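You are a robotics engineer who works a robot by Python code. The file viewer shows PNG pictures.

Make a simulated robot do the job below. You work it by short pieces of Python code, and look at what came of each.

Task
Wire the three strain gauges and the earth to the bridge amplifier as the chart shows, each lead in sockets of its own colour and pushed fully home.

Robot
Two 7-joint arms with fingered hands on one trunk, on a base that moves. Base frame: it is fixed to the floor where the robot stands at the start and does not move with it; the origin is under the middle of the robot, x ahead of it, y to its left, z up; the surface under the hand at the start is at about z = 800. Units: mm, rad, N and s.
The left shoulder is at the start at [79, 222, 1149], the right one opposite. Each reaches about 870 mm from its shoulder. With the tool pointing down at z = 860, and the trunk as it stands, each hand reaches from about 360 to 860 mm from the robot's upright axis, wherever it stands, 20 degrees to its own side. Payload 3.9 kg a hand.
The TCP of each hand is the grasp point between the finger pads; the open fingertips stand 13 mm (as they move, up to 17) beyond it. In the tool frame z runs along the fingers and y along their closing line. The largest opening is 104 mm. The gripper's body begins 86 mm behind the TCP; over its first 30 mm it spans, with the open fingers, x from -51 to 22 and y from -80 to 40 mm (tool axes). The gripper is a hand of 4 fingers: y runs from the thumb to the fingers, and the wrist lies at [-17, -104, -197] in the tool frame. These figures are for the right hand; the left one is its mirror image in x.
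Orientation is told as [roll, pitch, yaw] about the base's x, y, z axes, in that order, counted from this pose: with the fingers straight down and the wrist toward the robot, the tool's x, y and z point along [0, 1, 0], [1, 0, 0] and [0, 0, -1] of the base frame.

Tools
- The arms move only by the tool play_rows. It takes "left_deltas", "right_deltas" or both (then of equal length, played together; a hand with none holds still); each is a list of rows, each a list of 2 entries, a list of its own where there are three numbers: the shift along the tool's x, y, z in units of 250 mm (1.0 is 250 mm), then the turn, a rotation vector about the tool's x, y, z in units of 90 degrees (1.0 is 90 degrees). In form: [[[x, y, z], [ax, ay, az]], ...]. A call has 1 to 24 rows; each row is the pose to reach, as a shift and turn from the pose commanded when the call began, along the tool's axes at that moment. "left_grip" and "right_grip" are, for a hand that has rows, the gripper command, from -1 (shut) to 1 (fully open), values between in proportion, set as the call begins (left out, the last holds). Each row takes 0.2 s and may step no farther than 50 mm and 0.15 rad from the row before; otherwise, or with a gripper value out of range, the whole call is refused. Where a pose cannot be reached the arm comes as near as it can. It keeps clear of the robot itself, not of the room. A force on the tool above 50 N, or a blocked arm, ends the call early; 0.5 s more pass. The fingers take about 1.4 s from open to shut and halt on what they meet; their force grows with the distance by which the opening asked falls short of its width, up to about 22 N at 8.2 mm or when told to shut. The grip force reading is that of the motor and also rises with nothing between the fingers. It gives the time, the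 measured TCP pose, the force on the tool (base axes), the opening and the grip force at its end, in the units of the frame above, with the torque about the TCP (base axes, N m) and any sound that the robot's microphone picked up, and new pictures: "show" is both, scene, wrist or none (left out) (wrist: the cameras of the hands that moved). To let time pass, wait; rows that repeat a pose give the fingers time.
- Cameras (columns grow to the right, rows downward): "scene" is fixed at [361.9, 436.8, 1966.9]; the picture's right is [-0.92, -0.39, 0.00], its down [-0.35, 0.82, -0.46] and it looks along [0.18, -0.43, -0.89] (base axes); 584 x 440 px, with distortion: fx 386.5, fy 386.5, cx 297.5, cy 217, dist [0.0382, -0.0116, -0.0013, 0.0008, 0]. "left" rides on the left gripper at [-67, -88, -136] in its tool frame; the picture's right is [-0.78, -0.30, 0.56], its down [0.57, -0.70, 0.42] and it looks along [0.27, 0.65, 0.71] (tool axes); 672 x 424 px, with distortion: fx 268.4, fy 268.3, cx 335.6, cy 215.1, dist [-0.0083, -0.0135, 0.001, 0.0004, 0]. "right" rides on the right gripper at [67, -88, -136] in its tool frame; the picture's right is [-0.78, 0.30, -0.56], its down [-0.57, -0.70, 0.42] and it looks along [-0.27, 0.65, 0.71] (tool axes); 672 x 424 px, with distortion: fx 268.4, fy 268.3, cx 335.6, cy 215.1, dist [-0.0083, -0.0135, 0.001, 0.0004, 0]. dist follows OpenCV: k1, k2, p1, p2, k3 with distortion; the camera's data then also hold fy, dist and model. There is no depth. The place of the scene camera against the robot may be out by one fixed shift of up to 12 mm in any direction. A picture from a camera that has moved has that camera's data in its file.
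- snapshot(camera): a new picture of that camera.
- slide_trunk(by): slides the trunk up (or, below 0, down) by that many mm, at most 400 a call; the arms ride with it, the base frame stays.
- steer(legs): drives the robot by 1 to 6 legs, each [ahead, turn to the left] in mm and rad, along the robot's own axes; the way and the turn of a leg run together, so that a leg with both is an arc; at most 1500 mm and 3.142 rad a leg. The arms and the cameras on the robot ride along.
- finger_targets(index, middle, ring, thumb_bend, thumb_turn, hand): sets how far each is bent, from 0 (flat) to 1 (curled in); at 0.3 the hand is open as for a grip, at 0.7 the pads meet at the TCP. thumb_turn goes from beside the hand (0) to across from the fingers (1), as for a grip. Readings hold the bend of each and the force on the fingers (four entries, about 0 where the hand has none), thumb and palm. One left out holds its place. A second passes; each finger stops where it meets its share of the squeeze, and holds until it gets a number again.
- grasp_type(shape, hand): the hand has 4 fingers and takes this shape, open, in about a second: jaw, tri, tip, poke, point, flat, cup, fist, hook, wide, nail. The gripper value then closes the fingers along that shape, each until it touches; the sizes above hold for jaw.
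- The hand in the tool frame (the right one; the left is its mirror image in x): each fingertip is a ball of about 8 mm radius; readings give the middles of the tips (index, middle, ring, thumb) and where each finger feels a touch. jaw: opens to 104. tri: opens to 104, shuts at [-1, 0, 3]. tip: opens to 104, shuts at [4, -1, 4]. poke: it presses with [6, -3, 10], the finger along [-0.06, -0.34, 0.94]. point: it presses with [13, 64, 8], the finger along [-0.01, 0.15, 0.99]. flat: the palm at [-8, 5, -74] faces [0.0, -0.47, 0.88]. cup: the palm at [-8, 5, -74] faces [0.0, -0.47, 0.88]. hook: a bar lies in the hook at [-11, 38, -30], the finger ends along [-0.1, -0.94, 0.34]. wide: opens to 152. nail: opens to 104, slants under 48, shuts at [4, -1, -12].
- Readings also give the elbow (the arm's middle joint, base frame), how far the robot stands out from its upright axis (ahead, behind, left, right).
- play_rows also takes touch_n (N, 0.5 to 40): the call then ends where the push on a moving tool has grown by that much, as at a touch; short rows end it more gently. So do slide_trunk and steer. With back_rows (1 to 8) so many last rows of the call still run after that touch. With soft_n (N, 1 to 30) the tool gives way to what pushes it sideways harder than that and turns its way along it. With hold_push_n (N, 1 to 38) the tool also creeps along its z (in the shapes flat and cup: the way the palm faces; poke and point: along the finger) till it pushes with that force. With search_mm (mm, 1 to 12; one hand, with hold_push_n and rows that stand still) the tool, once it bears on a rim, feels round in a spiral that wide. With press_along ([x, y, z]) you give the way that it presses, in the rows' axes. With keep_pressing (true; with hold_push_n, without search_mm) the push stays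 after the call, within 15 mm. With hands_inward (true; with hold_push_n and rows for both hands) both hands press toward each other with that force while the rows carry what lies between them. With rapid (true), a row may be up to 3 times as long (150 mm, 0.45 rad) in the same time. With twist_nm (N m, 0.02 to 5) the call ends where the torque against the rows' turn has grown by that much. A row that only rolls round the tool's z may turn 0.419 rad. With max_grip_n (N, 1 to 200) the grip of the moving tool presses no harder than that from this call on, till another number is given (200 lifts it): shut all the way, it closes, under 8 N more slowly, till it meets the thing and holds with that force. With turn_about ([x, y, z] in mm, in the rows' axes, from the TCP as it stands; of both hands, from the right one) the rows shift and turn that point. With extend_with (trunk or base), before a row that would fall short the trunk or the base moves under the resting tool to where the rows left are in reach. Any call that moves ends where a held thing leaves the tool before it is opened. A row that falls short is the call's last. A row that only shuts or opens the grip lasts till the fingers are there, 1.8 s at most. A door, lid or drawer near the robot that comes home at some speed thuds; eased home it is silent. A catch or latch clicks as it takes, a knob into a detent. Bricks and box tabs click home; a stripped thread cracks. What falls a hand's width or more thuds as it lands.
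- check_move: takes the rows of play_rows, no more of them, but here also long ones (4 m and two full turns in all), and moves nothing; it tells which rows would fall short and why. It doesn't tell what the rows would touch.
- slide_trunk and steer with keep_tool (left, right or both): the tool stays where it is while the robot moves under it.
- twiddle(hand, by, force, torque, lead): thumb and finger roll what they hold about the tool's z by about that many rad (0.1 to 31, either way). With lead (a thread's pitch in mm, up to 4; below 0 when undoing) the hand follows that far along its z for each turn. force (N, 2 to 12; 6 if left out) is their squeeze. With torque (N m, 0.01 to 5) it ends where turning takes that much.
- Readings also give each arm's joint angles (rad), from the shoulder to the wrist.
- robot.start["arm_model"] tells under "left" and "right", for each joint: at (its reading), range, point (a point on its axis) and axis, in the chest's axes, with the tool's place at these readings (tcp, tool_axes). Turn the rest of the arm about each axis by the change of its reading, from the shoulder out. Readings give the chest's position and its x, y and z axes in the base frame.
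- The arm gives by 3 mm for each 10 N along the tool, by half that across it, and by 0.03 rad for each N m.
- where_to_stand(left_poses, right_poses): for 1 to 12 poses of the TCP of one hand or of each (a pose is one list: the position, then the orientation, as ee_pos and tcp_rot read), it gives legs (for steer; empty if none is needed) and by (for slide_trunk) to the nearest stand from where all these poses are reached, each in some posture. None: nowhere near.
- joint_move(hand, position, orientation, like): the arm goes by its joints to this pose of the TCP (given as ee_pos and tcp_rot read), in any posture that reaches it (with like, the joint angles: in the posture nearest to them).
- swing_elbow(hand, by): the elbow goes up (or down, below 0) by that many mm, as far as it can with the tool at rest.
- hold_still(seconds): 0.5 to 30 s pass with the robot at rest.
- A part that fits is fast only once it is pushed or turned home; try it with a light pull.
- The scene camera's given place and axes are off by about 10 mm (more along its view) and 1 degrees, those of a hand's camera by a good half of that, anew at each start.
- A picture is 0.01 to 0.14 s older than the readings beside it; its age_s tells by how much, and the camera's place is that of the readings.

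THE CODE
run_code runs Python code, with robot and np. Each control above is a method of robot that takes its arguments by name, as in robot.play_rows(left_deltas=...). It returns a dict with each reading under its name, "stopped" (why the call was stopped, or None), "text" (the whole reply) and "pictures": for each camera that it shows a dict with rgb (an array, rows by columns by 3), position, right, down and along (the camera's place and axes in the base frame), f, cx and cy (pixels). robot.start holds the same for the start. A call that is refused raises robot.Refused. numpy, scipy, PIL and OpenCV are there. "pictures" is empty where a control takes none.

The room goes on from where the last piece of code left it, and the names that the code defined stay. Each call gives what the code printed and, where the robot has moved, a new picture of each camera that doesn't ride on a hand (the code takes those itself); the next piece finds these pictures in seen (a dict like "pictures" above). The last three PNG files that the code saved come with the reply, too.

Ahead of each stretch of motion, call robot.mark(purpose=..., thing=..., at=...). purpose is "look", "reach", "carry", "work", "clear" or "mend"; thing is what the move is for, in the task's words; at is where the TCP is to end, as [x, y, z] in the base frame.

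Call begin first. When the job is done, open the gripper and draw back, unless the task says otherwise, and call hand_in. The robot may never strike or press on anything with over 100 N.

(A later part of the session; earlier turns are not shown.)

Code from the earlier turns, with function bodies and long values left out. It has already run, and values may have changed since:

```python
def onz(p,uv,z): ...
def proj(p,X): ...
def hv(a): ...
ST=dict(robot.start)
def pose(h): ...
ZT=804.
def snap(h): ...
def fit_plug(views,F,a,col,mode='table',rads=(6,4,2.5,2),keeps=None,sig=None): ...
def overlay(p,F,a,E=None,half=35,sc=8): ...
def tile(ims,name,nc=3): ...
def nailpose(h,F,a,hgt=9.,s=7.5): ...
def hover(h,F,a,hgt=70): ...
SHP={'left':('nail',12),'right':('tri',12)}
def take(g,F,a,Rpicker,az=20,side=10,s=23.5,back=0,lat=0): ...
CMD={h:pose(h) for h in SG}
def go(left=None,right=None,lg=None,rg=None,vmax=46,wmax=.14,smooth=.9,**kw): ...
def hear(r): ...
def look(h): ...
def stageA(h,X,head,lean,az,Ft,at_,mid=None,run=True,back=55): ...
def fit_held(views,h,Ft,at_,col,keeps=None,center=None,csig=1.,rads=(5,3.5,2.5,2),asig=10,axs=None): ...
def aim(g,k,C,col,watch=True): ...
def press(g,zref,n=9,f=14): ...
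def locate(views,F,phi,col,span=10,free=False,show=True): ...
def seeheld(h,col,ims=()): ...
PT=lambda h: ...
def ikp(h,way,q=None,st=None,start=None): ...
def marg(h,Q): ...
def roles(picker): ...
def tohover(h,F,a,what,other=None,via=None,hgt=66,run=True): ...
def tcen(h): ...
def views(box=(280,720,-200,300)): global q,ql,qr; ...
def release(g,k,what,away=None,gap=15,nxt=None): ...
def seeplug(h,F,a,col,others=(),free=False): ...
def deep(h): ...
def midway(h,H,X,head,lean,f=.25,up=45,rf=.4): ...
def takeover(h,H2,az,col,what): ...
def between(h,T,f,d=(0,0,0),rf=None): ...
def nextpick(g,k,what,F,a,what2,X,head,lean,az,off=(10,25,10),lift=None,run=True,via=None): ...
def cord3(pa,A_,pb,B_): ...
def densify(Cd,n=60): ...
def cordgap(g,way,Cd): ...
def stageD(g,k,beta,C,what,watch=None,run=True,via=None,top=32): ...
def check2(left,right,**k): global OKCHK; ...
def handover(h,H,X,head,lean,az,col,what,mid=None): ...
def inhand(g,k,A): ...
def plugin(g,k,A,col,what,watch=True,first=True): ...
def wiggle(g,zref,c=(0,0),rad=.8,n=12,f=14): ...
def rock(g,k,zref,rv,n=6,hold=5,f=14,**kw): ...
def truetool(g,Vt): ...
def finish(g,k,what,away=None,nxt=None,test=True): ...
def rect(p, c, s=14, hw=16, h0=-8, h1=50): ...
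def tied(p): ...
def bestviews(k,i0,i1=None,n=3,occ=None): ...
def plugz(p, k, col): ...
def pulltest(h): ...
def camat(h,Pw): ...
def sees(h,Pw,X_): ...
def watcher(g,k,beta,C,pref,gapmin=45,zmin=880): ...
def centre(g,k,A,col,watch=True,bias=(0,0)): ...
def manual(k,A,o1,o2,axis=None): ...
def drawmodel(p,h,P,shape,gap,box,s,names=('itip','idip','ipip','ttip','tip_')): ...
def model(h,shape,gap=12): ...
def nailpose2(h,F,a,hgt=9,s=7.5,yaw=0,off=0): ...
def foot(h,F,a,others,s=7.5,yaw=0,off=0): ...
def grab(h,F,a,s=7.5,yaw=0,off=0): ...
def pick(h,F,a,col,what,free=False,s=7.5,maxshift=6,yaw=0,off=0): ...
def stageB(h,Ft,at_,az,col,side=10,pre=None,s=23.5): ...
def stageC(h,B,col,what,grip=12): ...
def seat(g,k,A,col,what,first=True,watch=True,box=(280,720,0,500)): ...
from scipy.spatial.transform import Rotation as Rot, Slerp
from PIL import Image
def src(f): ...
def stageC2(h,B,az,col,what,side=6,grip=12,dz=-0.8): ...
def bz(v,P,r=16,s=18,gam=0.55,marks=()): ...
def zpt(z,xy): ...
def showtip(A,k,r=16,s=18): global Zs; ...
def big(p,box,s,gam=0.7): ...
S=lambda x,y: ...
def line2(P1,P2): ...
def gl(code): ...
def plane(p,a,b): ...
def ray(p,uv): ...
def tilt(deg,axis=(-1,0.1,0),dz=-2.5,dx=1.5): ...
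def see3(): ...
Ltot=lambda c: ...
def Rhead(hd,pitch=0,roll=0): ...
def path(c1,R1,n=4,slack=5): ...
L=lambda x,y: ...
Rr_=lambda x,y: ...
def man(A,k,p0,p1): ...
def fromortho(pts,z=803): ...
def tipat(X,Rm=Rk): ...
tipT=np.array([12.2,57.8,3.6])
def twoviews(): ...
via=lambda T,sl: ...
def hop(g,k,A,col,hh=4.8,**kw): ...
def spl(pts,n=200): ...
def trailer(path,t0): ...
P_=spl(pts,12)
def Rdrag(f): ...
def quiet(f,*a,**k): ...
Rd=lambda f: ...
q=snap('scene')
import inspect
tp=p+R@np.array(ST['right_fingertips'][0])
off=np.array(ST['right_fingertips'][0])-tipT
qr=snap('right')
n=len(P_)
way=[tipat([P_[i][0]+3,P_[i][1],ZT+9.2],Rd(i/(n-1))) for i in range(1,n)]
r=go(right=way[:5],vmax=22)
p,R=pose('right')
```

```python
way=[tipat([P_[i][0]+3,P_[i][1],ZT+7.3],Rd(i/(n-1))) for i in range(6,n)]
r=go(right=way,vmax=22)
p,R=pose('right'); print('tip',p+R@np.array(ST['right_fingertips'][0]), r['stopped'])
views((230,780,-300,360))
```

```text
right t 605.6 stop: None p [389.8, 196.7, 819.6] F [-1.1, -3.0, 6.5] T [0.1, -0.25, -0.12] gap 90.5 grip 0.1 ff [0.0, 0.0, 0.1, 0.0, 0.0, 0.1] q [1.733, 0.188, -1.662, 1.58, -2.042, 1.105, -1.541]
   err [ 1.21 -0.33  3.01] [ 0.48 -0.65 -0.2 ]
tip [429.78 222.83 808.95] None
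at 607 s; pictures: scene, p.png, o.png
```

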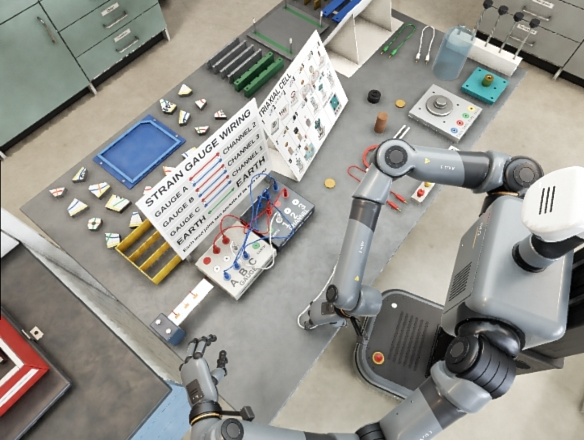

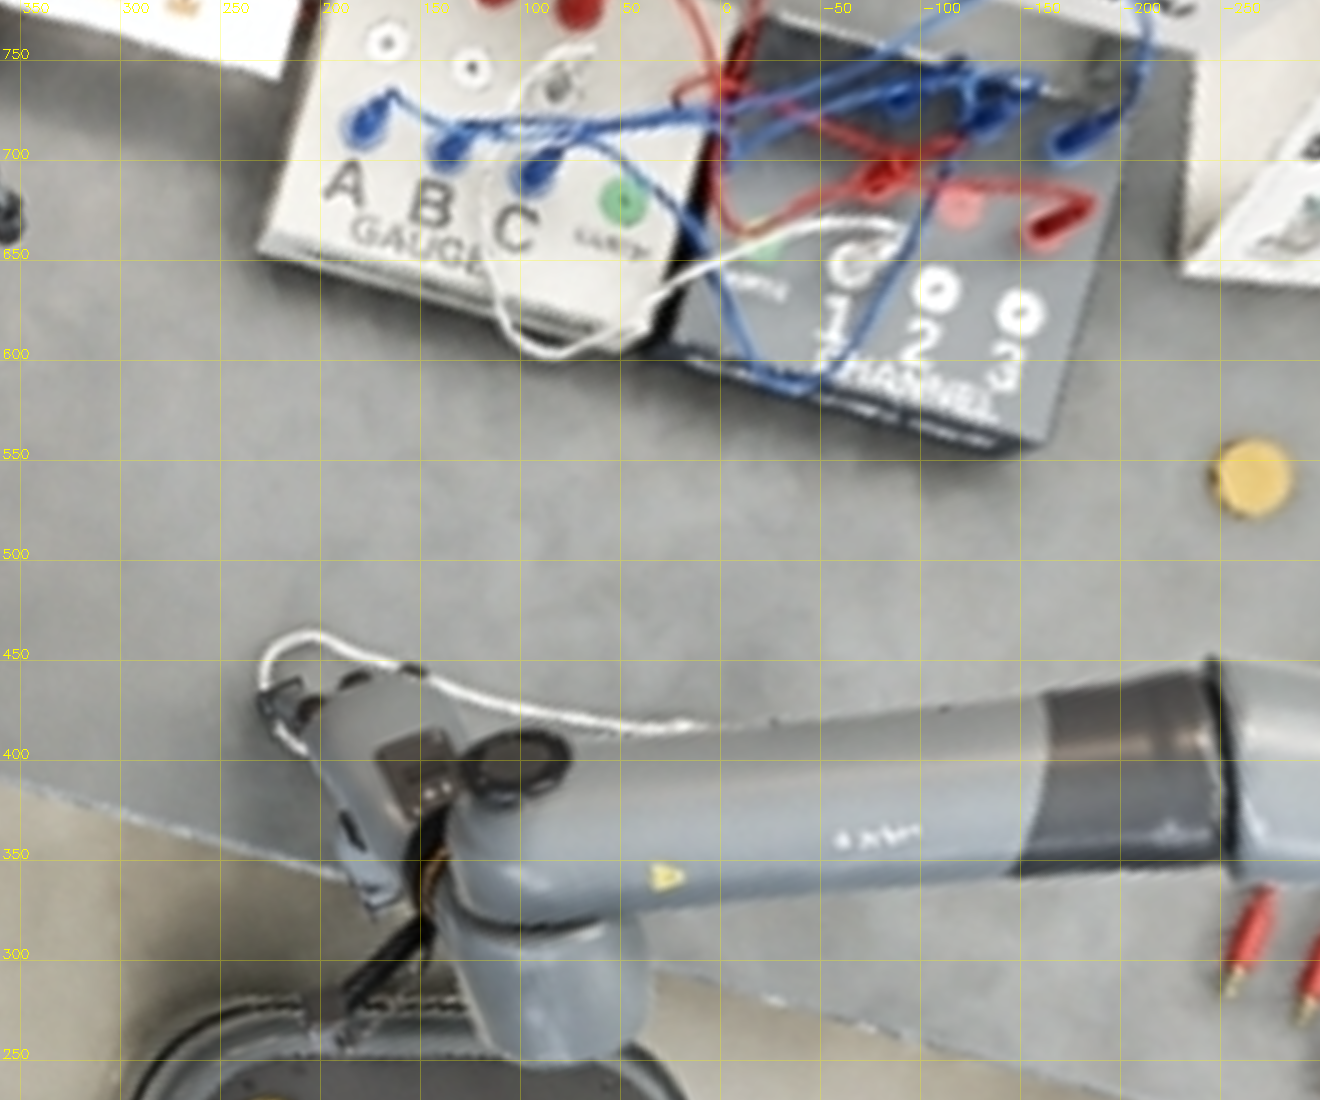

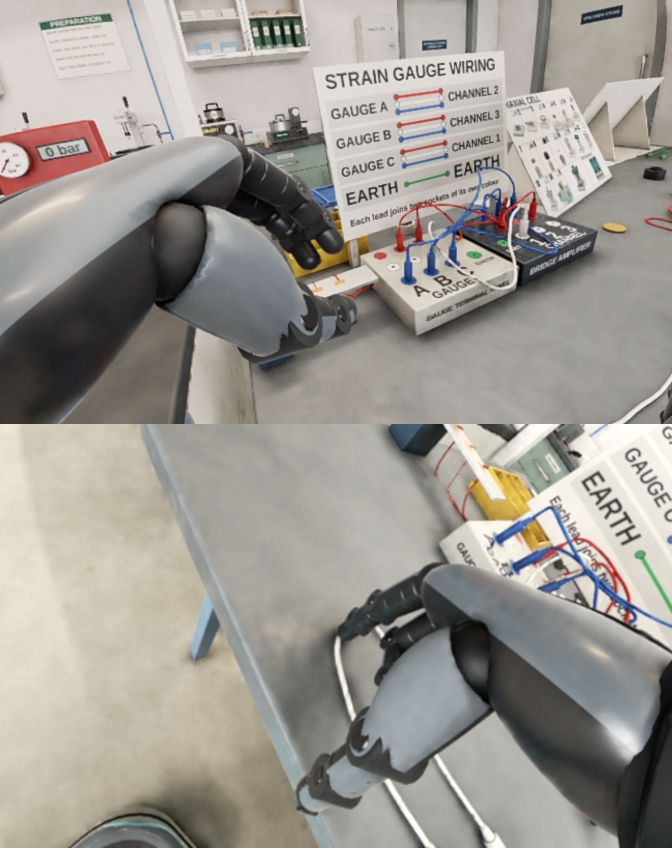

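```python
for uv in [(338,230),(352,286),(400,376),(422,420),(440,340),(470,390),(488,412),(495,420)]:
    print(uv, onz(qr,np.array(uv,float),ZT+2).round(1))
Image.fromarray(big(q,(290,250,380,340),12)).save('p.png')
print(src(tohover)); print(src(hover)); print(src(pick)); print(src(seeplug))
```

```text
(338, 230) [414.5 213.1 801.2]
(352, 286) [393.4 177.3 801.2]
(400, 376) [378.  110.1 801.2]
(422, 420) [369.8  79.1 801.2]
(440, 340) [425.9  92.  801.2]
(470, 390) [418.2  46.5 801.2]
(488, 412) [418.6  21.1 801.2]
(495, 420) [419.1  11.  801.2]
dict SHP () sv ('nail', 24) SHP h hover h, F a, hgt () Hh OTH h g ('tri', 25) SHP g h, via J Hh + g, other J CMD g W check2 W 'left' W 'right' () nailpose h, F a () T report h, T () print 'other hand at pick' handgap h 'left' bool(==) J T, W g -1 J W, g -1 T 1 () () () run J SHP update|self sv () kw abs ST h '_finger_gap' + 23 - () 3 bool(>) J gv 23 () kw, h 0 'g' + other J abs ST g '_finger_gap' + 26 - () 4 bool(>) J gv 26 () kw, g 0 'g' + robot mark|self 'reach' what, T 0 tolist|self () ('purpose', 'thing', 'at') () go () W x x, x h bool(==) J other J J x, W x J x kw () x
None
nailpose h, F a, hgt () p, R p, R M_ h (-14, -14, 0) () @ + R
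None
snap h () V_ locate V_ F np rad2deg|self np arctan2|self a 1 a 0 () () col 8 free ('span', 'free') () F1, a1 ims np linalg norm|self F1, F - None 2 () maxshift bool(>) J tile ims cr V_ (0, 0, 672, 424) 1 () + 'o.png' () print 'MOVED, stop' () grab h, F1 a1, s yaw, off () J tile ims cr snap h () (0, 0, 672, 424) 1 () + 'o.png' () print 'TOO HIGH' () shut h () seeheld h, col ims ()
None
snap h () V_ locate V_ F np rad2deg|self np arctan2|self a 1 a 0 () () col 8 free ('span', 'free') () F1, a1 ims tile ims cr V_ (0, 0, 672, 424) 1 () + 'o.png' () foot h, F1 a1, others () F1, a1
None
at 607 s; pictures: p.png
```

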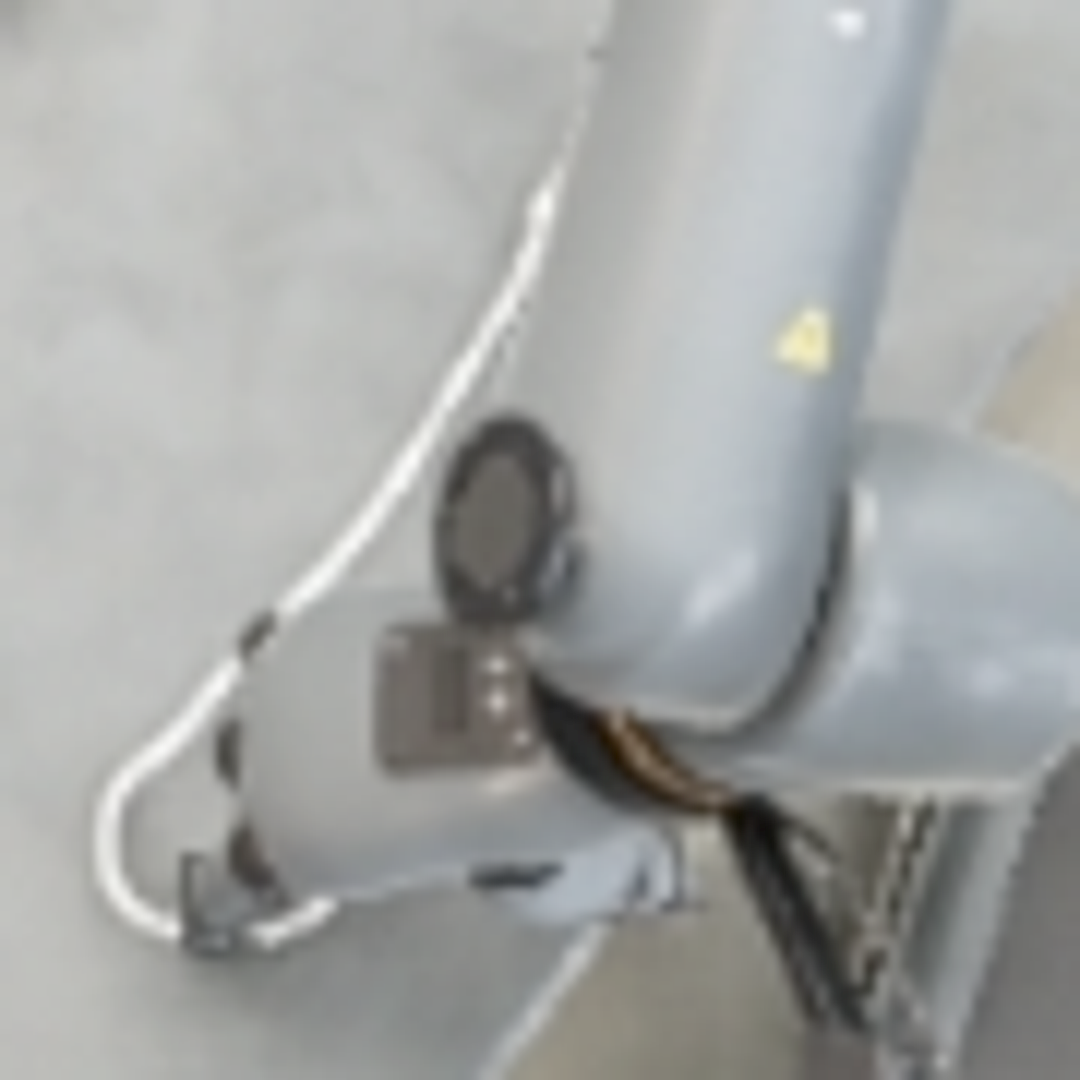

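```python
for nme in ['F','a','F1','a1','F2','a2','RB','X']:
    print(nme, globals().get(nme))
print(src(nailpose)); print(src(locate)); print(src(foot)); print(src(grab))
```

```text
F [372.63 116.32 805.17]
a [-1.   -0.04  0.  ]
F1 [475.76 428.16 805.17]
a1 [0.56 0.83 0.  ]
F2 [-3.84 -1.71 27.43]
a2 [-0.03 -0.15  0.99]
RB None
X [485, -10, 905]
Rnail h np rad2deg|self np arctan2|self a 1 a 0 () () () R, F s, a * - G np r_ G None 2 ZT hgt + R PN h () @ - R
None
np r_ np array|self F float () None 2 ZT 6 + F hv phi () a coarse3 views 0 F, a col True views 0 'cam' 'scene' bool(!=) J span J min span 4 () ('table', 'span') () F, a views 0 'cam' 'scene' bool(==) J (2, 1.5, 1.5) J (3, 2.5, 2, 2) rads fit_plug views, F a, col free J 'free' J 'table' rads (4, 4, 0.6, 3, 3) ('mode', 'rads', 'sig') () F, a q, E print 'plug' F 'phi' round np rad2deg|self np arctan2|self a 1 a 0 () () 1 () 'tilt' round np rad2deg|self np arcsin|self a 2 () () 1 () 'q' q () ims zip views, E () p, e int np clip|self 9000 np linalg norm|self p 'position' F - () / 18 55 () () hf, ims append|self overlay p, F a, e hf 280 hf // () () J F, a ims
None
nailpose2 h, F a 9 s, yaw off () p, R model h 'nail' 23 () Xm, N Xm None None None 3 R T @ p + X_ out F, a off 0 != * list others () + F2, a2 X_, F2 - a2 @ t np linalg norm|self X_, F2 - t None None None a2 * - 1 ('axis',) () rad np hypot|self np maximum|self rad 6 - 0 () np maximum|self np maximum|self t -30 t - () 0 () () Xm None None 3 - d np clip|self t -45 15 () t np minimum|self d np linalg norm|self X_, F2 t None None None a2 * + - 1 ('axis',) () 2.5 - Xm None None 3 - () d out append|self round float d min|self () () 1 () N d argmin|self () () J print 'footprint' out () out
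None
nailpose2 h, F a 21 s, yaw off () T go () h, T 0 (0, 0, 16) + T 1 T 28 0.5 ('vmax', 'smooth') () T 0 pose h () 0 - e rel h, e 0 0.5 * e 1 0.5 * -17 3.2 2.5 ('step', 'touch_n') () fing h () print tipsw h () 'aim' F, s a * - () np array|self tipsw h () () None None 2 mean|self () ZT - zt print 'tips above table' round zt 1 () () zt 11.5 <
None
at 607 s; pictures: none, as the robot has not moved
```

```python
F=np.array([361,14,ZT+6.]); a=hv(-100)
print(a)
p,R=CMD['right']
up=(p+np.array([0,-6,32]),R)
tohover('right',F,a,'white lead for gauge B',via=[up],run=False)
print(OKCHK, hover('right',F,a,66))
```

```text
[-0.17 -0.98  0.  ]
left 7 rows {}
right 7 rows {}
hands (245.0, 'tn1', 'imcp') 0
['every row is in reach']
right 1 rows {'table': (1.0, 'itip', 0)}
other hand at pick [(369.5, 'tn1', 'cam')]
True (array([343.18,   8.69, 852.97]), array([[ 0.36,  0.93,  0.  ],
       [ 0.93, -0.36,  0.  ],
       [ 0.  ,  0.  , -1.  ]]))
at 610 s; pictures: scene
```

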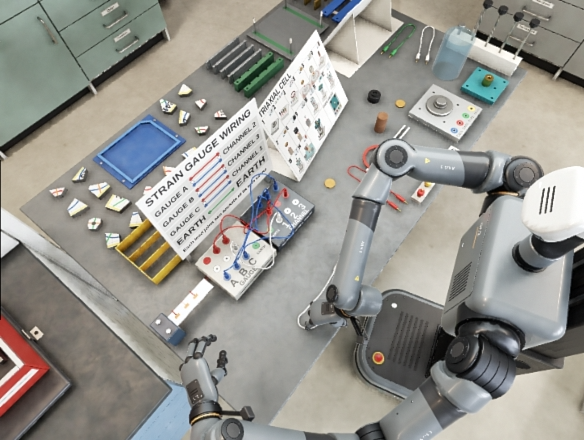

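```python
tohover('right',F,a,'white lead for gauge B',via=[up])
Fo=np.array([416,-24,ZT+6.]); ao=hv(-91)
F1,a1=seeplug('right',F,a,'w',others=[(Fo,ao)])
```

```text
left 7 rows {}
right 7 rows {}
hands (245.0, 'tn1', 'imcp') 0
['every row is in reach']
right 1 rows {'table': (1.0, 'itip', 0)}
other hand at pick [(369.5, 'tn1', 'cam')]
right t 613.7 stop: None p [344.6, 6.8, 853.4] F [-0.6, -0.6, 0.1] T [-0.01, -0.03, -0.01] gap 24.9 grip 5.9 ff [0.0, 0.0, 0.0, 0.1, 0.1, 0.1] q [1.792, 0.518, -1.724, 2.161, -2.019, 1.553, -0.712]
   err [ 1.42 -1.89  0.43] [0.2  0.05 0.49]
plug [355.52  23.73 805.17] phi -101.9 tilt -0.0 q 0.52
footprint [(18.3, 'idip')]
at 614 s; pictures: scene, o.png
```

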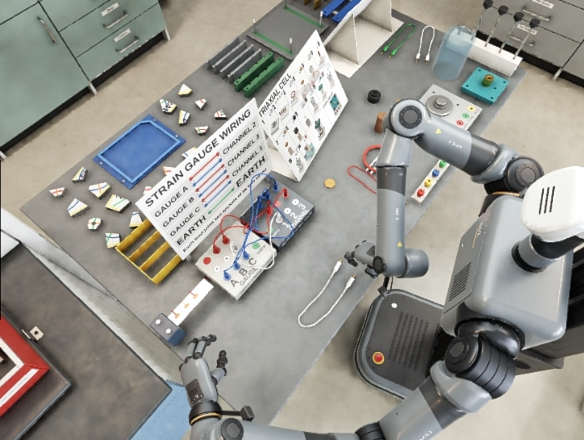

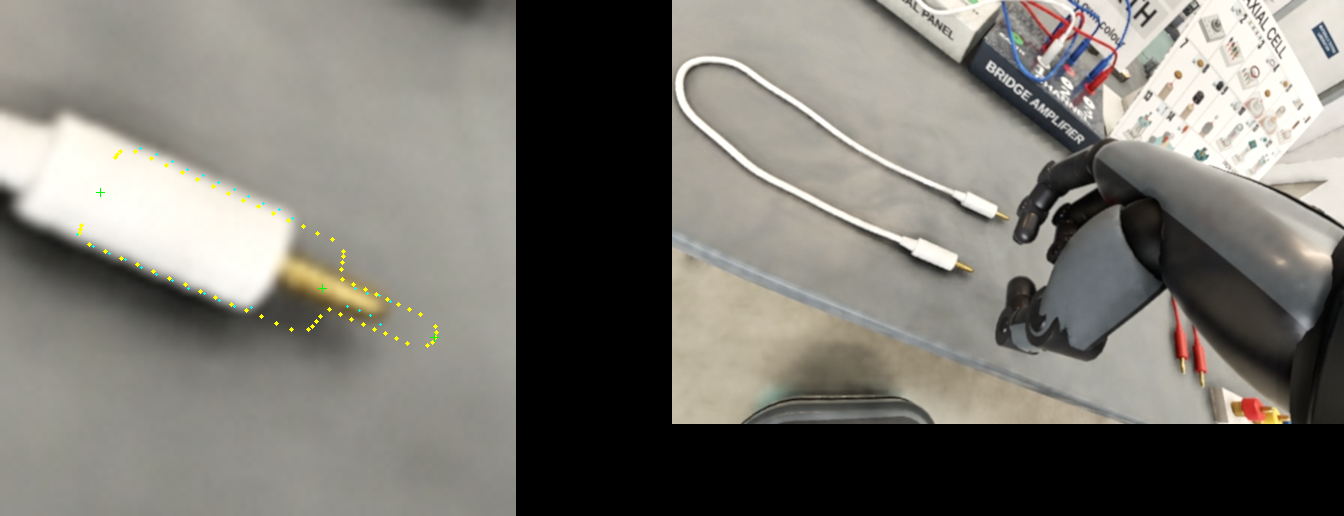

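```python
F1,a1=seeplug('right',F1-8*a1,a1,'w',others=[(Fo,ao)])
qr=snap('right'); print(onz(qr,np.array([994-672,211.]),ZT+6), onz(qr,np.array([968-672,200.]),ZT+6))
```

```text
plug [357.17  31.6  805.17] phi -101.9 tilt -0.0 q 0.48
footprint [(18.4, 'idip')]
[413.34  -2.56 805.17] [415.71  23.76 805.17]
at 614 s; pictures: o.png
```

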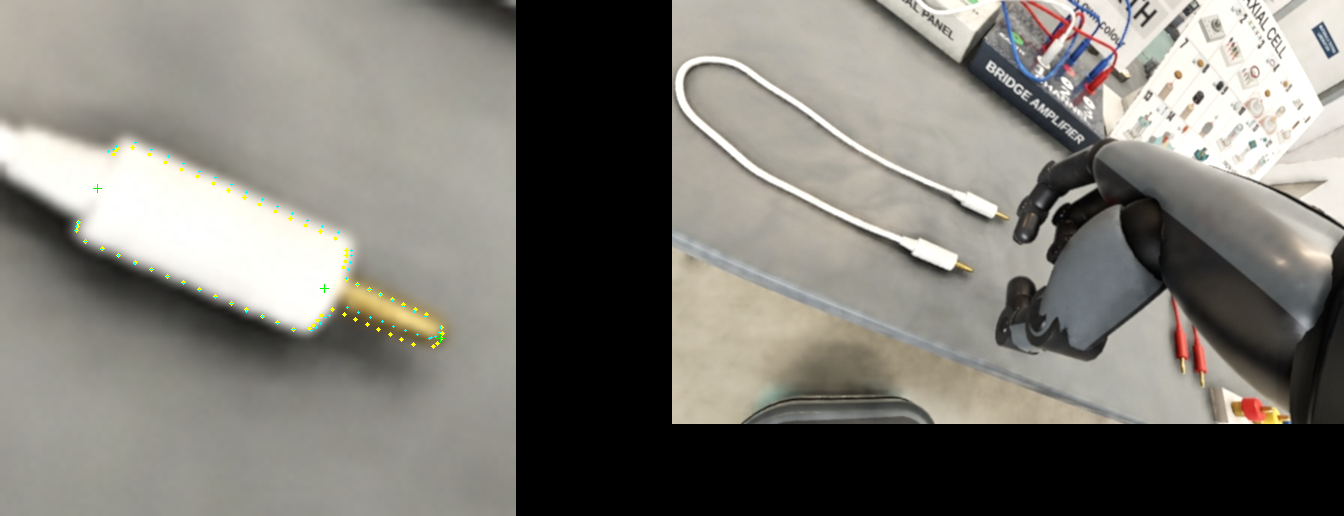

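```python
Fo=np.array([413,-5,ZT+6.]); ao=hv(-95)
foot('right',F1,a1,[(Fo,ao)])
H=pick('right',F1,a1,'w','white lead for gauge B')
print(H)
```

```text
footprint [(12.7, 'idip')]
plug [357.17  31.62 805.17] phi -101.9 tilt -0.0 q 0.48
right t 614.6 stop: None p [356.7, 33.9, 806.1] F [-0.2, -0.7, 1.1] T [0.0, 0.02, 0.0] gap 22.7 grip 0.1 ff [0.0, 0.0, 0.0, 0.0, 0.1, 0.1] q [1.712, 0.367, -1.775, 1.977, -2.072, 1.534, -0.686]
   err [-0.83 -0.46 -1.87] [0.04 0.23 0.08]
right t 616.3 stop: stopped in row 6 (right hand): the force on the tool changed by as much as was asked; the commanded pose now lies on the row's line, as far along as the tool got p [358.4, 34.5, 795.5] F [0.3, -0.1, 0.9] T [0.06, 0.01, -0.02] gap 23.0 grip 0.0 ff [0.1, 0.0, 0.0, 0.0, 0.6, 0.1] q [1.698, 0.349, -1.791, 1.96, -2.091, 1.524, -0.677]
  !! ["stopped in row 6 (right hand): the force on the tool changed by as much as was asked; the commanded pose now lies on the row's line, as far along as the tool got"]
right bend [0.72, 0.93, 0.95, 0.5, 1.0] ff [0.1, 0.0, 0.0, 0.0, 0.6, 0.1] tips [9.3, 18.1, -11.6] [0.8, -19.7, -12.8] touch [None, None, None, [6.0, -14.5, -5.3]] gap 23.0 F [0.17, 0.07, 0.05]
(array([378.73,  36.05, 807.04]), array([340.58,  42.82, 808.38])) aim [358.72  38.96 805.17]
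tips above table 8.5
right t 617.8 stop: None p [358.3, 34.7, 795.1] F [0.5, -0.8, 3.8] T [0.02, 0.0, -0.03] gap 7.0 grip 5.3 ff [6.6, 0.0, 0.0, 0.0, 4.2, 0.0] q [1.696, 0.347, -1.792, 1.958, -2.093, 1.525, -0.675]
right bend [0.75, 0.96, 0.99, 0.5, 1.0] ff [6.6, 0.0, 0.0, 0.0, 4.2, 0.0] tips [7.6, 8.2, -12.0] [0.0, -15.5, -13.9] touch [[7.5, 5.2, -7.7], None, None, [2.4, -8.7, -12.4]] gap 7.0 F [-0.13, -0.56, 3.37]
right t 618.7 stop: None p [356.4, 33.6, 810.8] F [1.1, 0.2, -0.8] T [0.02, 0.01, 0.0] gap 7.2 grip 4.6 ff [3.9, 0.0, 0.0, 0.0, 4.3, 0.0] q [1.723, 0.377, -1.768, 1.988, -2.063, 1.536, -0.688]
right bend [0.75, 0.99, 1.0, 0.5, 1.0] ff [3.9, 0.0, 0.0, 0.0, 4.3, 0.0] tips [7.8, 8.8, -12.4] [0.0, -14.0, -13.2] touch [[5.8, 3.8, -11.3], None, None, [2.0, -8.3, -12.3]] gap 7.2 F [-0.13, -0.56, 3.37]
held F [-3.98 -0.44 -9.86] a [-0.95  0.3  -0.02] tip [-20.21   4.6  -10.23] theta -1.3 side 17.3 grip s 8.3
(array([-3.98, -0.44, -9.86]), array([-0.95,  0.3 , -0.02]))
at 619 s; pictures: scene, o.png
```

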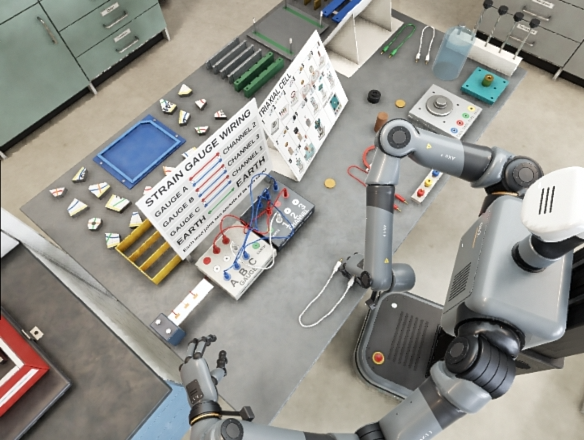

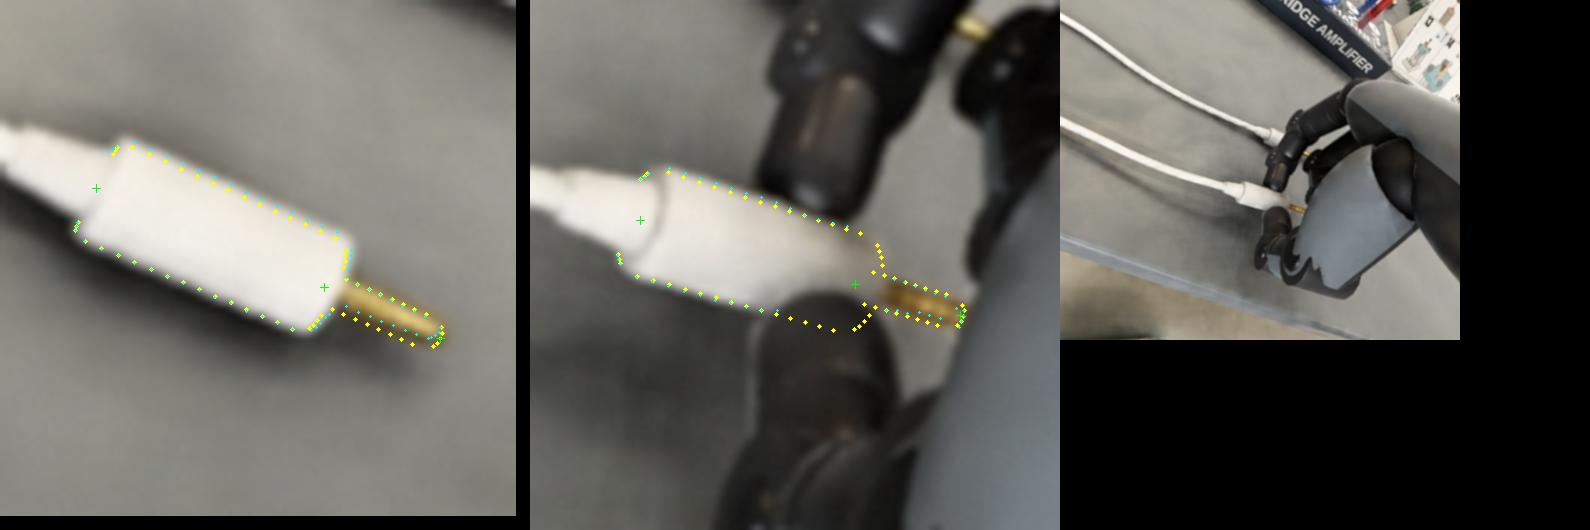

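```python
X=[485,-10,905]
mid=midway('right',H,X,-3,37)
stageA('right',X,-3,37,30,*H,mid=mid,run=False)
print(OKCHK, mid[0][0])
print(src(handover)); print(src(stageA))
```

```text
left 10 rows {}
right 10 rows {}
hands (46.9, 'tn1', 'tip_') 9
['every row is in reach']
True [390.01  25.75 878.8 ]
stageA h, X head, lean az H () mid False ('mid', 'run') () OKCHK J print 'NOT RUN' () robot mark|self 'carry' what list X () ('purpose', 'thing', 'at') () contextlib redirect_stdout|self io StringIO|self () () f stageA h, X head, lean az H () 'mid' mid () None None None () print '\n' join|self f getvalue|self () split|self '\n' () 4 None () () ST 'stopped' J look h () V_ held2 h, V_ H col TPN h () () Ft, at_ ims tile ims cr V_ 0 h 'left' bool(==) J (250, 120, 550, 380) J (121, 120, 421, 380) 2 () cr V_ 1 (186, 150, 486, 410) 2 () + 'p.png' 2 () pose h () P print 'plug axis' P 1 at_ @ () Ft, at_ J J
None
OTH h g ('nail', 6) SHP h ('tri', 25) SHP g present h, X head, lean Ft, at_ () Pp, Fw aw CMD h p, R Slerp 0 1 Rot from_matrix|self R, Pp 1 () () sl p 0.6 * Pp 0 0.4 * + m max m 2 20 + min Pp 0 2 p 2 70 + () () m 2 h, mid J mid J m sl 0.3 () as_matrix|self () Pp + g take g, Fw aw, Pp 1 az, back 12 ('back', 'lat') () W check2 W 'left' W 'right' 42 0.125 ('vmax', 'wmax') () run J go () W g 0 'g' + gv 26 () 42 0.125 ('vmax', 'wmax') () fing h () W
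None
at 619 s; pictures: scene
```

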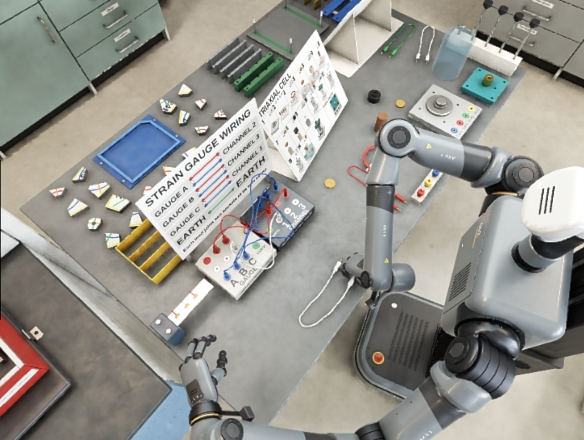

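```python
H2=handover('right',H,X,-3,37,30,'w','white lead for gauge B',mid=mid)
Image.fromarray(np.hstack([snap('left')['rgb'],snap('right')['rgb']])).save('o.png')
```

```text
left 10 rows {}
right 10 rows {}
hands (46.9, 'tn1', 'tip_') 9
['every row is in reach']
left t 621.1 stop: None p [488.0, 45.7, 964.7] F [-0.1, 0.3, 0.0] T [0.03, 0.01, -0.02] gap 24.7 grip 0.0 ff [0.0, 0.0, 0.0, 0.0, 0.0, 0.1] q [0.035, 0.531, -0.288, 2.41, 0.824, -0.948, 0.424]
   err [-3.21 -1.25 -0.14] [ 0.19 -0.19  0.28]
right t 621.1 stop: None p [487.8, 0.9, 901.0] F [0.1, -0.8, -1.0] T [-0.01, 0.01, -0.02] gap 7.1 grip 5.2 ff [3.9, 0.0, 0.0, 0.0, 4.0, 0.1] q [1.503, 1.227, -1.681, 2.185, -2.522, 0.536, -0.579]
   err [ 0.67  0.85 -1.21] [-0.58  0.19 -0.08]
right bend [0.75, 0.99, 1.0, 0.5, 1.0] ff [3.9, 0.0, 0.0, 0.0, 4.0, 0.1] tips [7.8, 8.8, -12.4] [0.0, -14.0, -13.2] touch [[6.0, 3.0, -11.0], None, None, [1.8, -8.0, -12.2]] gap 7.1 F [-0.13, -0.56, 3.37]

held F [ -2.97  -1.15 -10.44] a [-0.95  0.31 -0.08] tip [-19.1    4.06 -11.74] theta -4.6 side 17.8 grip s None
plug axis [-0.03 -0.65 -0.76]
at 622 s; pictures: scene, p.png, o.png
```

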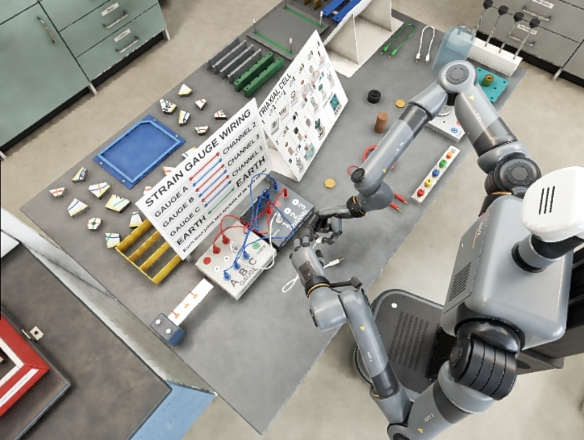

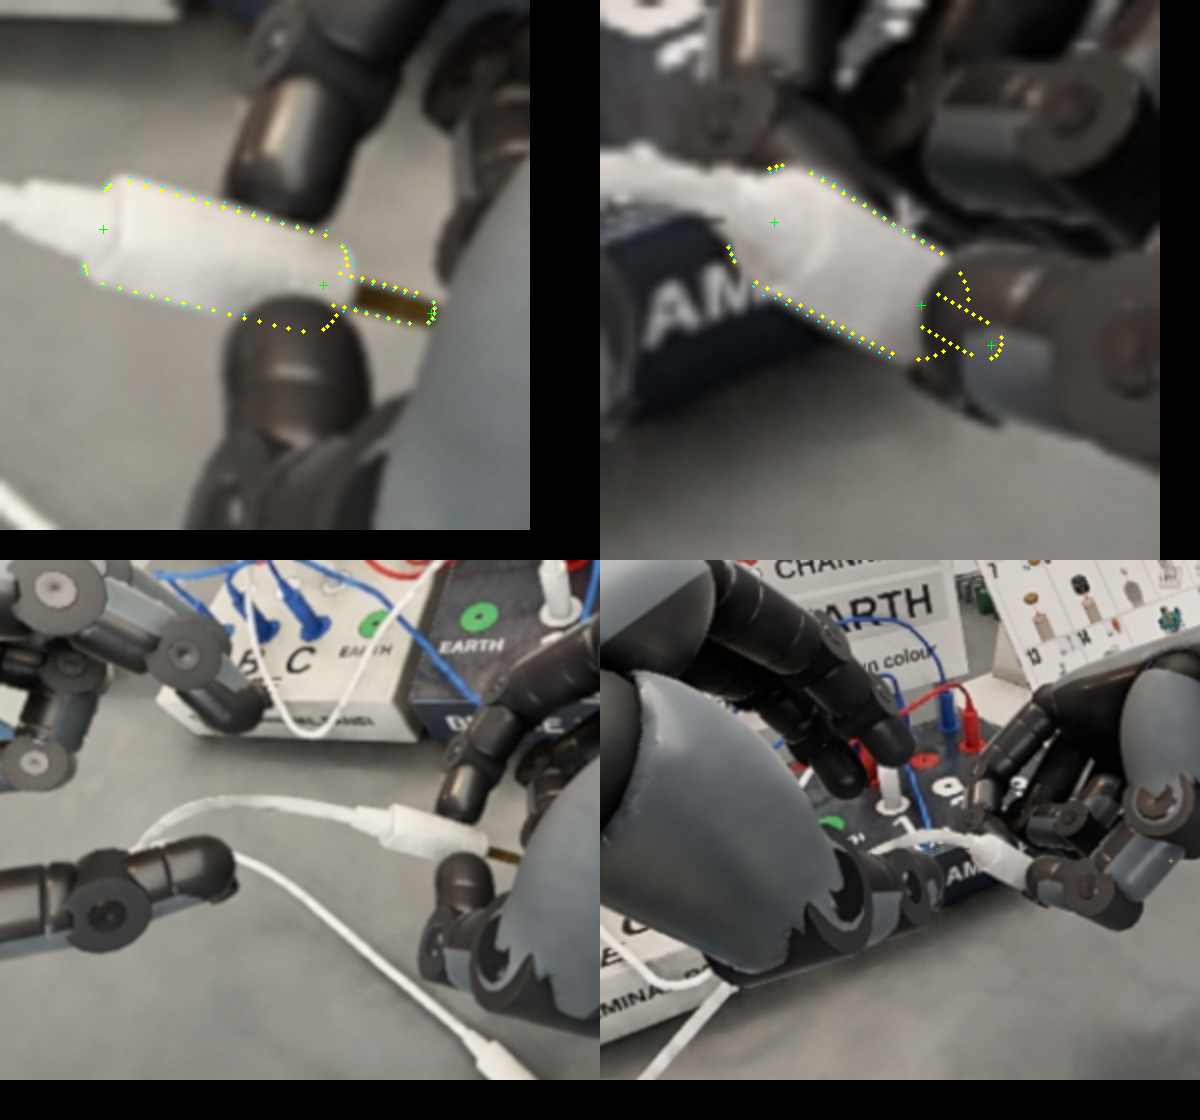

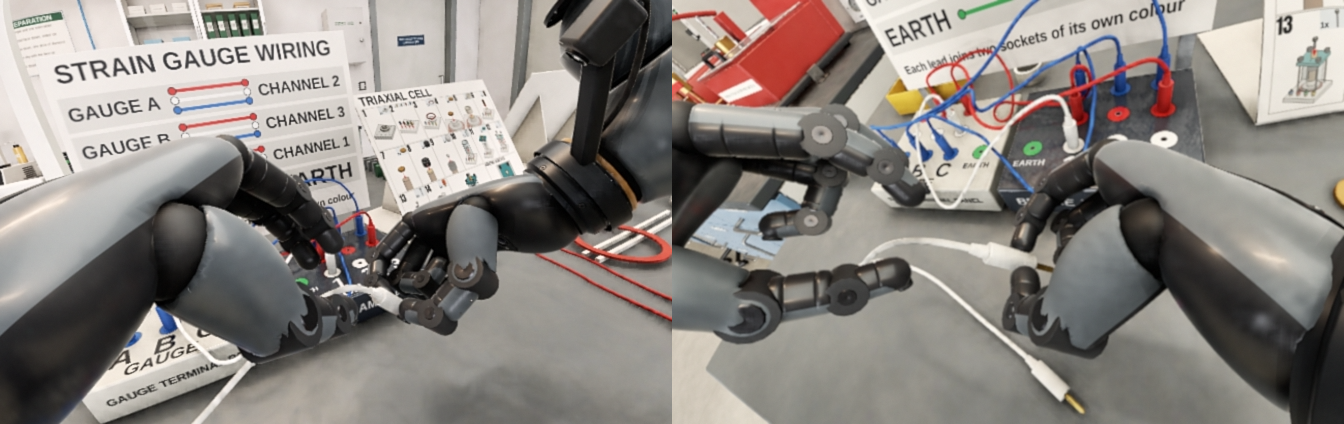

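```python
robot.mark(purpose="reach",thing="white lead for gauge B",at=[485,0,925])
B=stageB('right',*H2,30,'w')
print(src(stageC)); print(src(stageC2))
```

```text
gap [(2.4, 'tn1', 'tip_'), (2.9, 'ttip', 'tip_')]
left t 622.8 stop: None p [482.7, 7.2, 923.9] F [0.3, 0.5, 0.3] T [0.03, 0.02, -0.02] gap 24.8 grip 0.0 ff [0.0, 0.0, 0.0, 0.0, 0.0, 0.1] q [-0.033, 0.435, -0.421, 2.346, 0.703, -0.824, 0.4]
   err [-0.6  -1.18 -2.41] [-0.04 -0.02 -0.19]
right bend [0.75, 0.99, 1.0, 0.5, 1.0] ff [3.9, 0.1, 0.0, 0.0, 4.0, 0.1] tips [7.8, 8.8, -12.4] [0.0, -14.0, -13.2] touch [[6.1, 2.6, -10.0], None, None, [2.3, -8.1, -12.0]] gap 7.1 F [-0.13, -0.56, 3.37]
held F [ -3.43  -2.96 -14.57] a [-0.98  0.09 -0.18] tip [-20.08  -1.47 -17.62] theta -10.4 side 5.0 grip s None
in placer [-2.84 -1.29 24.94] [-0.2  -0.31  0.93] off [-0.24  4.59 -0.96]
OTH h g, B Ft, at_ F2, a2 d d 250 / tolist|self () (0, 0, 0) row upd robot play_rows () g '_deltas' + row 8 * g '_grip' + -1 'max_grip_n' grip () () r CMD g 0 CMD g 1 d @ + CMD g 1 CMD g fing g () fing h () ST g '_finger forces' + ff ff 4 2.5 bool(<) J ff 0 ff 1 + 2.5 bool(<) J upd robot hold_still|self 0.5 ('seconds',) () () r fing g () ST g '_finger forces' + ff ff 4 2.5 bool(<) J ff 0 ff 1 + 2.5 bool(<) J print 'NO GRIP' () letgo h, F2 d - a2, col what ()
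None
OTH h g pose h () P, P 0 P 1 B 0 @ + Fw, P 1 B 1 @ aw pose g () pr, Rr take g, Fw aw, P 1 az, side () T2 T2 0 pr - Rr @ np array|self 0 0 dz () + d Rot from_matrix|self Rr T T2 1 @ () as_rotvec|self () rv np linalg norm|self rv () n n 0.14 bool(>) J rv 0.14 n / *= rv d 250 / tolist|self () rv np pi 2 / / tolist|self () row upd robot play_rows () g '_deltas' + row 8 * g '_grip' + -1 'max_grip_n' grip () () r Rot from_rotvec|self rv () as_matrix|self () dR CMD g 0 CMD g 1 d @ + CMD g 1 dR @ CMD g fing g () fing h () ST g '_finger forces' + ff ff 4 2.5 bool(<) J ff 0 ff 1 + 2.5 bool(<) J upd robot hold_still|self 0.5 ('seconds',) () () fing g () ST g '_finger forces' + ff ff 4 2.5 bool(<) J ff 0 ff 1 + 2.5 bool(<) J print 'NO GRIP' () letgo h dR T B 2 d - @ dR T B 3 @ col, what ()
None
at 624 s; pictures: scene, o.png
```

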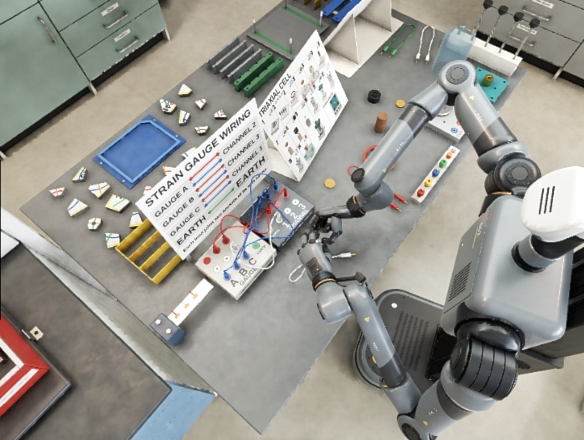

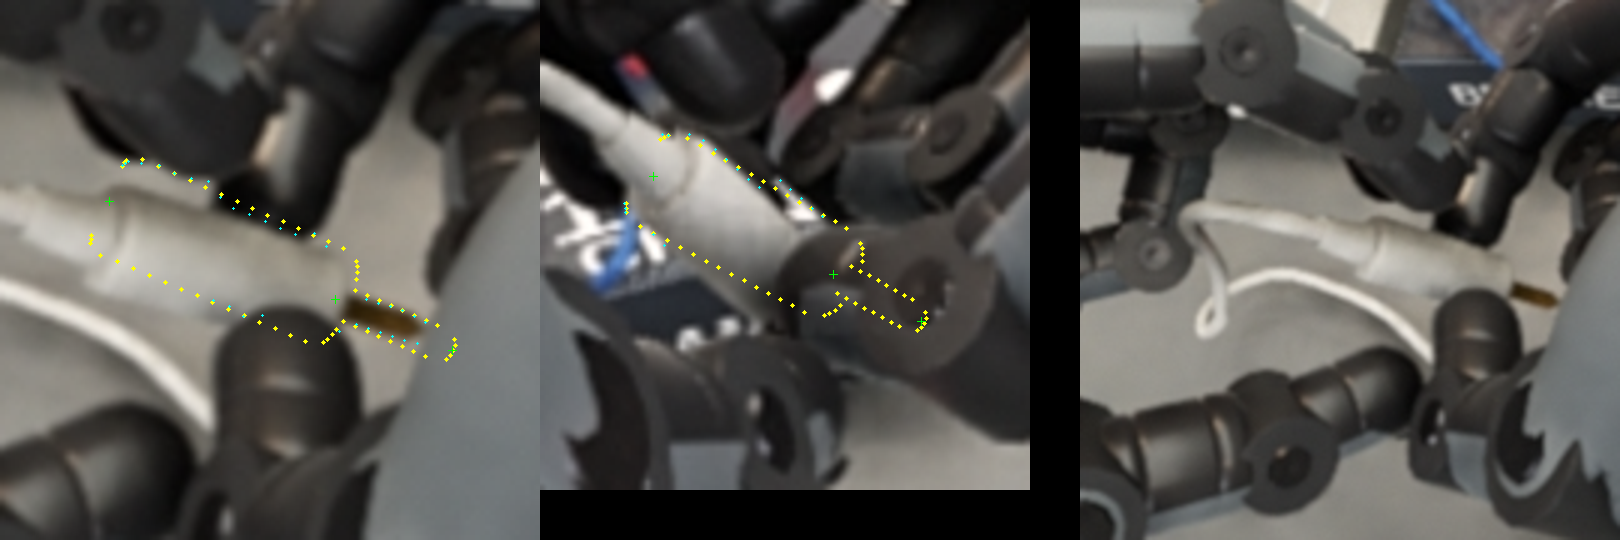

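```python
P=pose('right'); Fw=P[0]+P[1]@H2[0]; aw=P[1]@H2[1]
pl,Rl=pose('left'); F2=Rl.T@(Fw-pl); a2=Rl.T@aw
print(F2,a2)
T2=take('left',Fw,aw,P[1],30,10); print((T2[0]-pl)@Rl, np.rad2deg(Rot.from_matrix(Rl.T@T2[1]).as_rotvec()))
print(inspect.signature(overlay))
V_=look('right')
print([v['cam'] for v in V_])
ims=[overlay(v,Fw,aw,None,45,6) for v in V_]
tile(ims,'o.png')
```

```text
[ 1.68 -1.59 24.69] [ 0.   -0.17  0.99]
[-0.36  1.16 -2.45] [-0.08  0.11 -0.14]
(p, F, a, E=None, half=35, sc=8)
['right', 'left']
at 624 s; pictures: o.png
```

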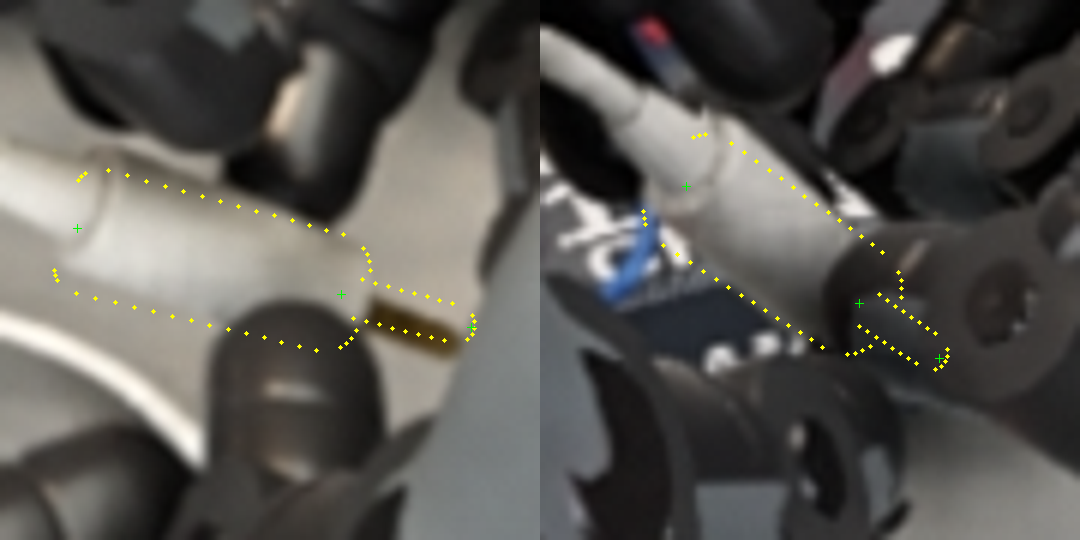

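```python
def tryfit(h,V_,Ft,at_,col,fit=True):
    P=pose(h); at_=np.array(at_,float); at_/=np.linalg.norm(at_); Ft=np.array(Ft,float)
    Fw=P[0]+P[1]@Ft; aw=P[1]@at_
    if fit:
        Fw,aw,q_,E=fit_plug(V_,Fw,aw,col,mode='free',rads=(1.5,1.5,1.2),sig=(2,2,2,2,2))
        print('q',q_)
    else: E=[None]*len(V_)
    tile([overlay(v,Fw,aw,e,45,7) for v,e in zip(V_,E)],'o.png')
    Ft=P[1].T@(Fw-P[0]); at_=P[1].T@aw; print(Ft,at_)
    return Ft,at_
H3=tryfit('right',V_,[-2.3,-1.6,-12.6],[-0.94,0.26,-0.2],'w',fit=False)
```

```text
[ -2.3  -1.6 -12.6] [-0.94  0.26 -0.2 ]
at 624 s; pictures: o.png
```

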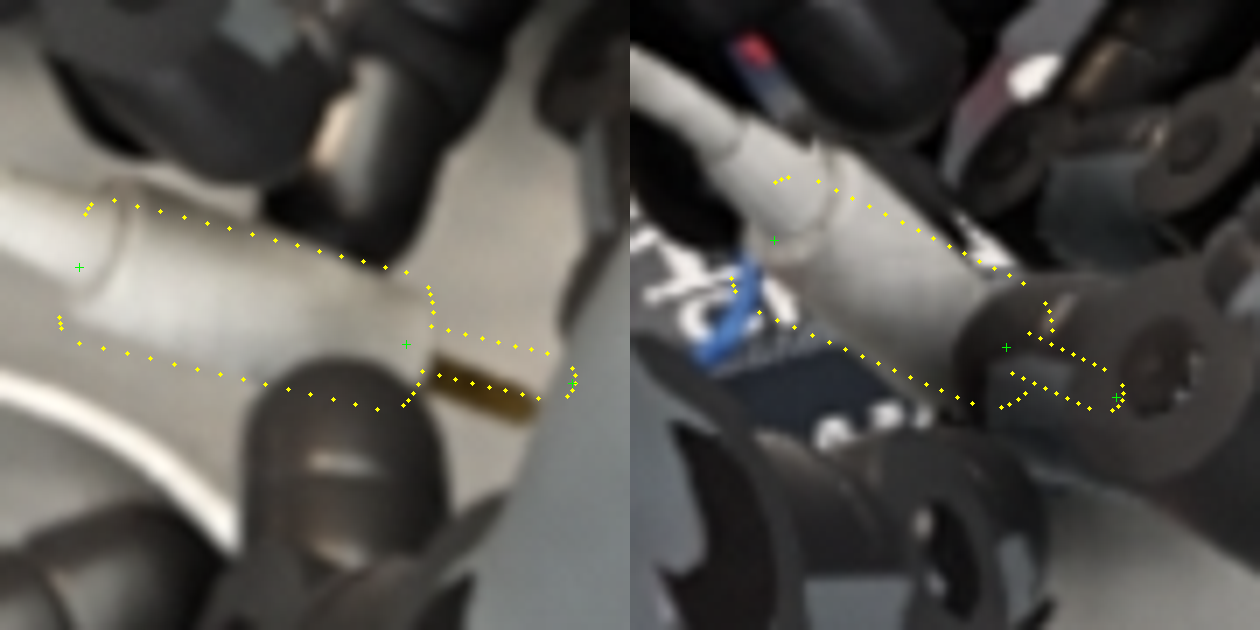

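```python
from scipy.optimize import least_squares
P=pose('right'); Fw=P[0]+P[1]@H3[0]; aw=P[1]@H3[1]
u0=proj(V_[0],Fw); u1=proj(V_[1],Fw)
for L in (28,30,32): print(L,(proj(V_[0],Fw-L*aw)-u0)*7+[406,344])
def pix(i,xy): return [u0,u1][i]+(np.array(xy,float)-np.array([[406,344],[1006,347]][i]))/7
def res(x):
    Ft=x[:3]; at=np.array([-1,x[3],x[4]]); at/=np.linalg.norm(at)
    Fw=P[0]+P[1]@Ft; aw=P[1]@at
    r=[proj(V_[0],Fw-30*aw)-pix(0,(84,247)), proj(V_[1],Fw-30*aw)-pix(1,(792,203)), proj(V_[0],Fw+17*aw)-pix(0,(537,410))]
    g=Ft-8*at
    return np.r_[np.concatenate(r),(g-np.array([4.5,-3,-10.5]))*0.5]
s_=least_squares(res,[-2.3,-1.6,-12,0.26,-0.1]); print(s_.x,s_.fun)
H3=tryfit('right',V_,s_.x[:3],[-1,s_.x[3],s_.x[4]],'w',fit=False)
```

```text
28 [101.53 272.5 ]
30 [ 78.62 267.12]
32 [ 55.55 261.71]
[ -1.99  -2.21 -10.4    0.25  -0.02] [ 0.44  0.16 -0.29 -0.05 -0.   -0.07  0.63 -0.58  0.13]
[ -1.99  -2.21 -10.4 ] [-0.97  0.24 -0.02]
at 624 s; pictures: o.png
```

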